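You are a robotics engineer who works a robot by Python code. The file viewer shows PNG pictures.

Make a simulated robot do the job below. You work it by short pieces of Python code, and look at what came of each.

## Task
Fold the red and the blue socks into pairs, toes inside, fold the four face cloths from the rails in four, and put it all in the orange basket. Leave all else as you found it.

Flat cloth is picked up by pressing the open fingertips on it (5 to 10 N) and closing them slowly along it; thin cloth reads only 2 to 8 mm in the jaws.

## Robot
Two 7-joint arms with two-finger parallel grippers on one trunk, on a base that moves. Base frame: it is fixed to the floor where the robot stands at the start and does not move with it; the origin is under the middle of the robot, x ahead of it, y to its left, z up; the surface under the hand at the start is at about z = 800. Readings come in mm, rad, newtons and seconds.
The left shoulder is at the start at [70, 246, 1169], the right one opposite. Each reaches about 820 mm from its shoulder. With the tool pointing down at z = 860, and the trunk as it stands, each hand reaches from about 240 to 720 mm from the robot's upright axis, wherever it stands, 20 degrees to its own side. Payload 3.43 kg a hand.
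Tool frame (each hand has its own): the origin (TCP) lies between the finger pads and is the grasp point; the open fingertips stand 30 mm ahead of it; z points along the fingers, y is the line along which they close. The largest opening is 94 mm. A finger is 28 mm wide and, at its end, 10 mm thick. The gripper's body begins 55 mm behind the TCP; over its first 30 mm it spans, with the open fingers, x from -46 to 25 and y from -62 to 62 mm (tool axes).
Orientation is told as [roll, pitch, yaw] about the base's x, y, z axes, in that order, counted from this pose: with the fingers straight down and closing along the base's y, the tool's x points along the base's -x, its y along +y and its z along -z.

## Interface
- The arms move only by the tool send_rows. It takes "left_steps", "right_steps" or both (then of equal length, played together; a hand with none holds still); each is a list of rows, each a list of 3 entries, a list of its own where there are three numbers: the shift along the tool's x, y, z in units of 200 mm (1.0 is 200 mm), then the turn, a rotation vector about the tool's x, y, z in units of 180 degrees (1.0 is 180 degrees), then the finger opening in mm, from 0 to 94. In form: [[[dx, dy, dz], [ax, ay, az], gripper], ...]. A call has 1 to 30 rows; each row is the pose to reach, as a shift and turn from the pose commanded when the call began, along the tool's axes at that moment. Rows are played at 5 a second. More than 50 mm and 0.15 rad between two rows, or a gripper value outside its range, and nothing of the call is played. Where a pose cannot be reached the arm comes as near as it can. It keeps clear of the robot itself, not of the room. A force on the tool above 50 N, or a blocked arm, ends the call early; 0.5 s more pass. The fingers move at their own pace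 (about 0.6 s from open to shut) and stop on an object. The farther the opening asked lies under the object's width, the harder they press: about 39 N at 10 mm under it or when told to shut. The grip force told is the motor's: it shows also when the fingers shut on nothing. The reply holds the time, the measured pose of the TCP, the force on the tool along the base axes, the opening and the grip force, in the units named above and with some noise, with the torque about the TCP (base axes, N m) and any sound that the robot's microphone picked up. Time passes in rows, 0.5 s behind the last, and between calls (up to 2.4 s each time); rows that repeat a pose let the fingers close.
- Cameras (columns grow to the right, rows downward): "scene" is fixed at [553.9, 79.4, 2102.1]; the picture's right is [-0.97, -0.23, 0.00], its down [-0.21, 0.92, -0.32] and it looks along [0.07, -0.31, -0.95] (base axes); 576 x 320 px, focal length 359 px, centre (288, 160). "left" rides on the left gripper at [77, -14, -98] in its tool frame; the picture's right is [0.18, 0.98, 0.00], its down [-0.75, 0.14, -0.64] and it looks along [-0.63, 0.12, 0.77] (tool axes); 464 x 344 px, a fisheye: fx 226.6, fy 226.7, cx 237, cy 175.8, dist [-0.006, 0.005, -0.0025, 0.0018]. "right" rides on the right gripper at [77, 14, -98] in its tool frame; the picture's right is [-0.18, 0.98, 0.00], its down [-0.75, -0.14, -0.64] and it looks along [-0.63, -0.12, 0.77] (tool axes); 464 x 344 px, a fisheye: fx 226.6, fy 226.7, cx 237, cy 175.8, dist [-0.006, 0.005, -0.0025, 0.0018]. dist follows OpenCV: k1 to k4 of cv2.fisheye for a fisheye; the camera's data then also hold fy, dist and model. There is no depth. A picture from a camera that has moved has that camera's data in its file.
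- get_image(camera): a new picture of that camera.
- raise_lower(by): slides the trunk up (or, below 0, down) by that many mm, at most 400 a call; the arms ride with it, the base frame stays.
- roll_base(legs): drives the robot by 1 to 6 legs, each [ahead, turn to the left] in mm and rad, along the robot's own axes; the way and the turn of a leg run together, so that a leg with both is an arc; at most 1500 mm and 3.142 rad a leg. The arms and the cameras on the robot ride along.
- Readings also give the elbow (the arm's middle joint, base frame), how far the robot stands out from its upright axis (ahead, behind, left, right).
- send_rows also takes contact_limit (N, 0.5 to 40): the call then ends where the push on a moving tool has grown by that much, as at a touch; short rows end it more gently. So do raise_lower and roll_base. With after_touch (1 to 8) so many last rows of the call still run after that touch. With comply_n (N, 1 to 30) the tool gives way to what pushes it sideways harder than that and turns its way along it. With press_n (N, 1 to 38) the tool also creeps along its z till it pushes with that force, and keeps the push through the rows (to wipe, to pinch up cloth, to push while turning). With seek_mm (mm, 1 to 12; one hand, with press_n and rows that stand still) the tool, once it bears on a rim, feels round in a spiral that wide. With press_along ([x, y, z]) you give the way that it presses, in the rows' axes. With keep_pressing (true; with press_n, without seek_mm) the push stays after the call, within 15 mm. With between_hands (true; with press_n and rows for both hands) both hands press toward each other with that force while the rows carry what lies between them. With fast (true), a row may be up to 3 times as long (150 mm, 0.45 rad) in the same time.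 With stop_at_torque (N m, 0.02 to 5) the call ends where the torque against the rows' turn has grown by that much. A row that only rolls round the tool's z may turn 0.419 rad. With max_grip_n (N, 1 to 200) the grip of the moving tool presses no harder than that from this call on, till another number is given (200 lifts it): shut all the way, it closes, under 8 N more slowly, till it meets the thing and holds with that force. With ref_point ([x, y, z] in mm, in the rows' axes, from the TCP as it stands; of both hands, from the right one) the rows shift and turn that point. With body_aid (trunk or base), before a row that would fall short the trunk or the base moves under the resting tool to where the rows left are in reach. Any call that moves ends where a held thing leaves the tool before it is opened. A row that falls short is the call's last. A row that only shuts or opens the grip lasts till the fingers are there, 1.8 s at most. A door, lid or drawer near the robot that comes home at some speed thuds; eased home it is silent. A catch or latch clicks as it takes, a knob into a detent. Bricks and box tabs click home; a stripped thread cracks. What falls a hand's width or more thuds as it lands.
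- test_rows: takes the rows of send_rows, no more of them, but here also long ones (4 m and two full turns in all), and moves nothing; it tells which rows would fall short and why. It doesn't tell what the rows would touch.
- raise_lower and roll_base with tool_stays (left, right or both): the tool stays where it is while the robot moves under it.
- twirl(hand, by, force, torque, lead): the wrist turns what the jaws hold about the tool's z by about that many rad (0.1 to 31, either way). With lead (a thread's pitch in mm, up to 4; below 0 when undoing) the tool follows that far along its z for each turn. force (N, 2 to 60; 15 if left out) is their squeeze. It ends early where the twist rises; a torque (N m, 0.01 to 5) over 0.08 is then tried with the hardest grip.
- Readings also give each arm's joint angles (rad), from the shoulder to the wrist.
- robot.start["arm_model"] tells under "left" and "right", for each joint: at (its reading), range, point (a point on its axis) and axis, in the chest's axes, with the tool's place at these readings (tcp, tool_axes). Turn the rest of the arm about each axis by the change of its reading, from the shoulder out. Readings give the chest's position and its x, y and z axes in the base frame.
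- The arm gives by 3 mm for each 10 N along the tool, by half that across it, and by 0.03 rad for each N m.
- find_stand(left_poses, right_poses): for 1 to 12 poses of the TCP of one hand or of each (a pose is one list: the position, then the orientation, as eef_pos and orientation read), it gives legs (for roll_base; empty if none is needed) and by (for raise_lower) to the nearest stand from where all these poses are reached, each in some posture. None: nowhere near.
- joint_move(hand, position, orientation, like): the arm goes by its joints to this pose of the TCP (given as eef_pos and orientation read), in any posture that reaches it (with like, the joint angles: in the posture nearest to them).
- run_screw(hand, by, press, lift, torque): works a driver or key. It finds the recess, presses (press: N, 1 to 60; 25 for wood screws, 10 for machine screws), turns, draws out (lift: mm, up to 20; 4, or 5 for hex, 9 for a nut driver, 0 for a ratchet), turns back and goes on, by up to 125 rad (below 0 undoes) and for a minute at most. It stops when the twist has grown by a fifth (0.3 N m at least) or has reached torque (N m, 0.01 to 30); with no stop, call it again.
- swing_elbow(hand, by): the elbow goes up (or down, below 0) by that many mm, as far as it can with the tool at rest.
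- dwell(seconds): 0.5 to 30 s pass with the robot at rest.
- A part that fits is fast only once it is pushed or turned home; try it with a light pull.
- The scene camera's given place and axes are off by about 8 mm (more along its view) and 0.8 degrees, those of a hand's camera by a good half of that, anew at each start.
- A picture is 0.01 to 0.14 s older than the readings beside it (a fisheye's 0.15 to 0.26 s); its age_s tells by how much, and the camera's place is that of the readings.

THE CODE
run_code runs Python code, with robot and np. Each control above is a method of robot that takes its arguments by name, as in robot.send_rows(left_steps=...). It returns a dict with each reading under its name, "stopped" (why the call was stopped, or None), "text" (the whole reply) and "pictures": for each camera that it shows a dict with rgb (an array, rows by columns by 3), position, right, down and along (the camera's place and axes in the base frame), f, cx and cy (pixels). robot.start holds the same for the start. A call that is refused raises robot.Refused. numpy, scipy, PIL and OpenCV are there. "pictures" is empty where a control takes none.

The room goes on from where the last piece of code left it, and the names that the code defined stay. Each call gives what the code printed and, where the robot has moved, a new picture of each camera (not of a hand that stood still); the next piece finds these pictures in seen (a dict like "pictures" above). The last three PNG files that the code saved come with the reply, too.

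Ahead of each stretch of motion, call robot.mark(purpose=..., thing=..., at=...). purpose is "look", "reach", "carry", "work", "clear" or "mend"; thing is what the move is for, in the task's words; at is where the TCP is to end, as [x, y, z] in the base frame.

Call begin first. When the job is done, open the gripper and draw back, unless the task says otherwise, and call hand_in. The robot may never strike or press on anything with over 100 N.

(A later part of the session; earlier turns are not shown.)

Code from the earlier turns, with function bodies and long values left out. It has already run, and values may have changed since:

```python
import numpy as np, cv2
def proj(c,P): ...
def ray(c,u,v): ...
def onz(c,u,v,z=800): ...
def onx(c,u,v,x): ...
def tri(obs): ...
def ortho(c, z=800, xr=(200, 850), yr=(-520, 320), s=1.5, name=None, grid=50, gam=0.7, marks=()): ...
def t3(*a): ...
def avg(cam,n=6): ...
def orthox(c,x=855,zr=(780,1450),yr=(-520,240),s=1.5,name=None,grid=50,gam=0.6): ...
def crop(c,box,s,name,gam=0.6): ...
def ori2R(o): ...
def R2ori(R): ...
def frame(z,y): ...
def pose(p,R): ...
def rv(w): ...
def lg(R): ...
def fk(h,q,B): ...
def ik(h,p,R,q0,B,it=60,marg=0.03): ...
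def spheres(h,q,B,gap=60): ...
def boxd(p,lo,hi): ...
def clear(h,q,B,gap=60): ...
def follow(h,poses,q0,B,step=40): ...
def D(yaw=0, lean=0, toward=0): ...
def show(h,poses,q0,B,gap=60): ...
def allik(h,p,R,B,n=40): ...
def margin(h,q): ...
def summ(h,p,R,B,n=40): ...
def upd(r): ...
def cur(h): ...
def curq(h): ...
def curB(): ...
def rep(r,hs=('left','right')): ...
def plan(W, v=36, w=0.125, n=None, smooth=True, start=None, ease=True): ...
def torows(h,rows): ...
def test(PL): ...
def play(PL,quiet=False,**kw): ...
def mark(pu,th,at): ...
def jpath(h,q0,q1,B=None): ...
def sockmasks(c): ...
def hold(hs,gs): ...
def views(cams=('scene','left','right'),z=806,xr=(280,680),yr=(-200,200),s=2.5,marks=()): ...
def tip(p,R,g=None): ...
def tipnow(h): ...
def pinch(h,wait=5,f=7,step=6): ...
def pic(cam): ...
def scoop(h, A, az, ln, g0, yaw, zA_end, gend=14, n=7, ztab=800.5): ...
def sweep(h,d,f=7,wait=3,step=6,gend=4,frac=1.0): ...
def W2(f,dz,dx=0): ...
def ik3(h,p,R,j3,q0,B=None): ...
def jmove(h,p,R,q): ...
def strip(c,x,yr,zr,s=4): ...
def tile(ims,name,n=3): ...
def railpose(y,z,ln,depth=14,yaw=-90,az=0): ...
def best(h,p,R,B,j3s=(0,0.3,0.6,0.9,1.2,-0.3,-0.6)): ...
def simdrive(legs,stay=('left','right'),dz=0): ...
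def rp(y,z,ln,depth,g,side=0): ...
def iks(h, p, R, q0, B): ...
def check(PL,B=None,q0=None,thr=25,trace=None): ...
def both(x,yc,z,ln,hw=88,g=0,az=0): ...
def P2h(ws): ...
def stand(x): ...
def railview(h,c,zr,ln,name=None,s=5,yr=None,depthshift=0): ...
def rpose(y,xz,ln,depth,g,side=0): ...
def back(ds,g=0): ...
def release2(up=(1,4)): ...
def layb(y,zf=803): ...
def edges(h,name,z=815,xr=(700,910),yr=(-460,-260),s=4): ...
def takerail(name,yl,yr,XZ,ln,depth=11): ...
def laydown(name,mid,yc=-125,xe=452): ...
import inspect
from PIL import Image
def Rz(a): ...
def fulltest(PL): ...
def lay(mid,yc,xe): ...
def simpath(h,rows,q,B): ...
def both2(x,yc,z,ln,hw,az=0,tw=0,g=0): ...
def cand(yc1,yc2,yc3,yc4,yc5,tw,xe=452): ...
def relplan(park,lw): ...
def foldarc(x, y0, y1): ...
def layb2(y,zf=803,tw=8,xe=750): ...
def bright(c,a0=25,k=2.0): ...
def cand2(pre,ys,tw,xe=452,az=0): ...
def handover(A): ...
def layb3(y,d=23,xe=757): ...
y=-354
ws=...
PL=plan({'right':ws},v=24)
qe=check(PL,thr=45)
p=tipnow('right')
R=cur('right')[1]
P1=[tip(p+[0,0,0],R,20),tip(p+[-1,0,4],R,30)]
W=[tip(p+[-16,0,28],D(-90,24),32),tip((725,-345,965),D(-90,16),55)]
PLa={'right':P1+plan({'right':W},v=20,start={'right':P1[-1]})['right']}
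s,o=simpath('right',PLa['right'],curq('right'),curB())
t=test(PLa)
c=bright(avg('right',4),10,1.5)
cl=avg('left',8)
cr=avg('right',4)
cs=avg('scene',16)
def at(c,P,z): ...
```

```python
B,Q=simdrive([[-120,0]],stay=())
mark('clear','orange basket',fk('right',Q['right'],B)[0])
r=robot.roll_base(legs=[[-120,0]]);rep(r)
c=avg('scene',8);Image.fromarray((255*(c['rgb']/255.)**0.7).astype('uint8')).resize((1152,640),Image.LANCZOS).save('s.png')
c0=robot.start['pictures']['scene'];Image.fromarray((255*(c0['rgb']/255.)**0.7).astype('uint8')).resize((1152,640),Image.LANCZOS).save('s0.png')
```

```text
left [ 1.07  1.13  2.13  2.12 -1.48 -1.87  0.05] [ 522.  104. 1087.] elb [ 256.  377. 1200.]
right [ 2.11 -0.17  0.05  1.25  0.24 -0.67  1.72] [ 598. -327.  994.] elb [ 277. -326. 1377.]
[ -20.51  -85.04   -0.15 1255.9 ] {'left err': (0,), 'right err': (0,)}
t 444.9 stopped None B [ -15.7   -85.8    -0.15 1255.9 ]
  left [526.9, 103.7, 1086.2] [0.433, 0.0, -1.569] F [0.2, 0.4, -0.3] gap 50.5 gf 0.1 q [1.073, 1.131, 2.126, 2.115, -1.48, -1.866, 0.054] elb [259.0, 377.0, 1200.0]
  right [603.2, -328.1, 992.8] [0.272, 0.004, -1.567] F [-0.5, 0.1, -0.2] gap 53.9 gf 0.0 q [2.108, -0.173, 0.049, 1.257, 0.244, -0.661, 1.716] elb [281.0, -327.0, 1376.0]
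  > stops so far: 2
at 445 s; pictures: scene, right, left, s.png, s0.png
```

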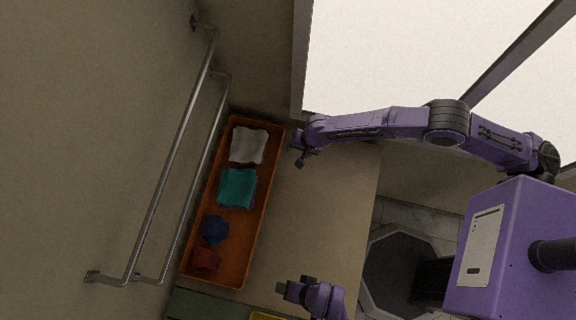

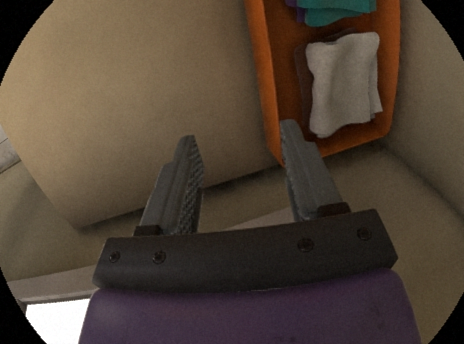

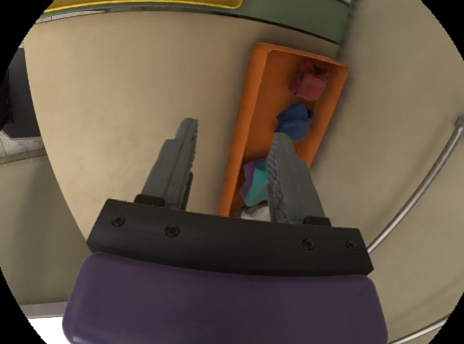

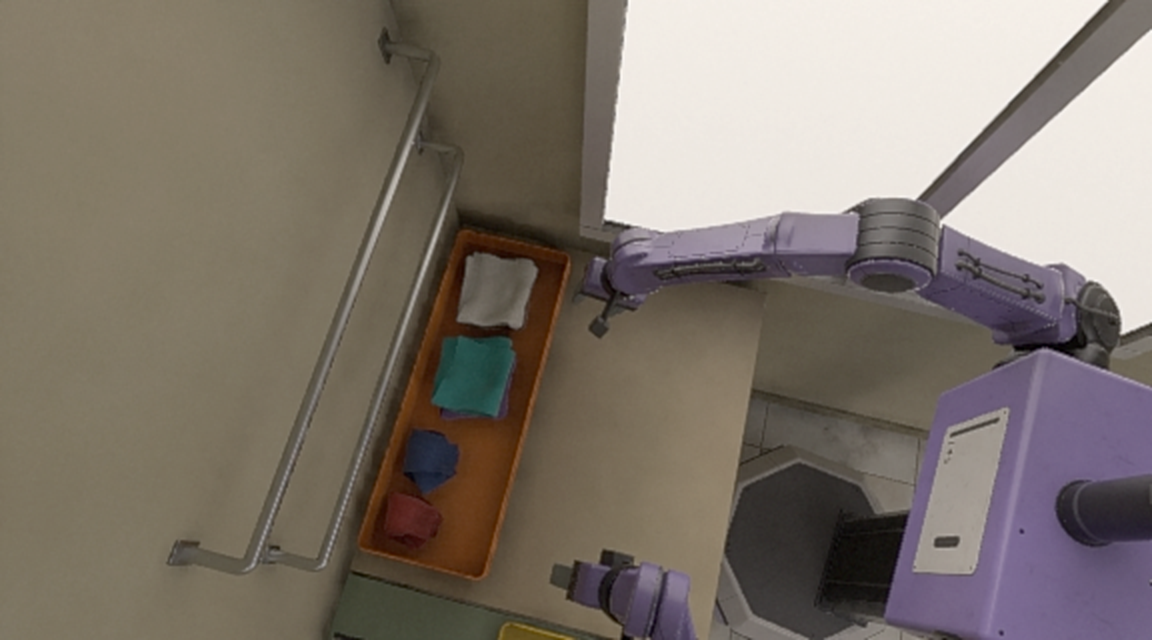

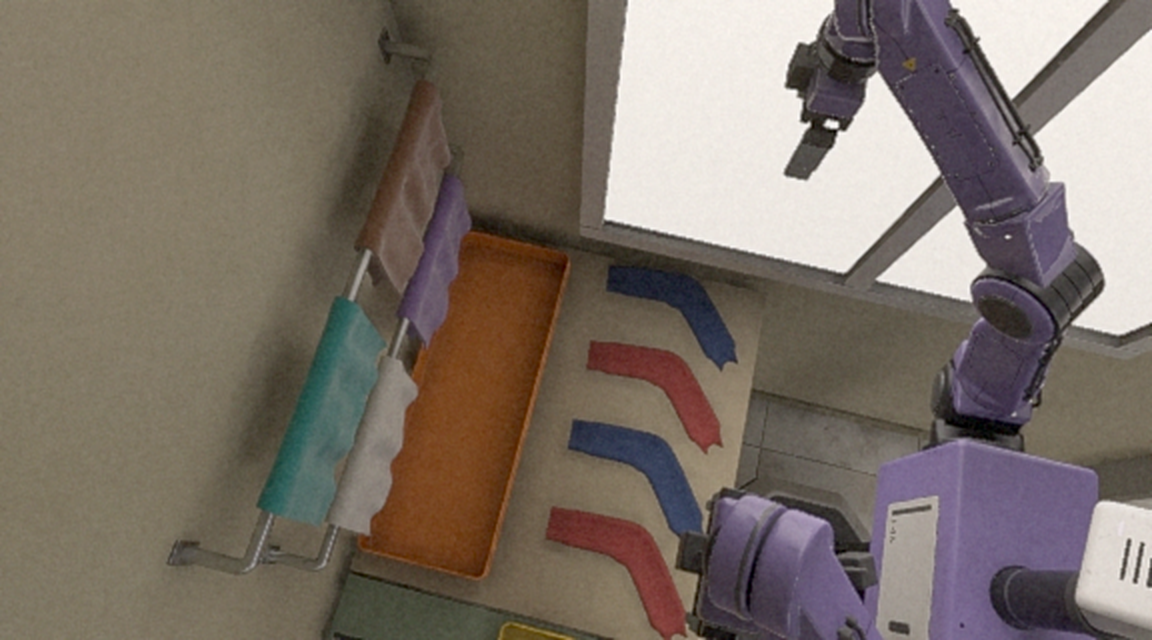

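Request:
hand_in()

```text
Handed in.
```

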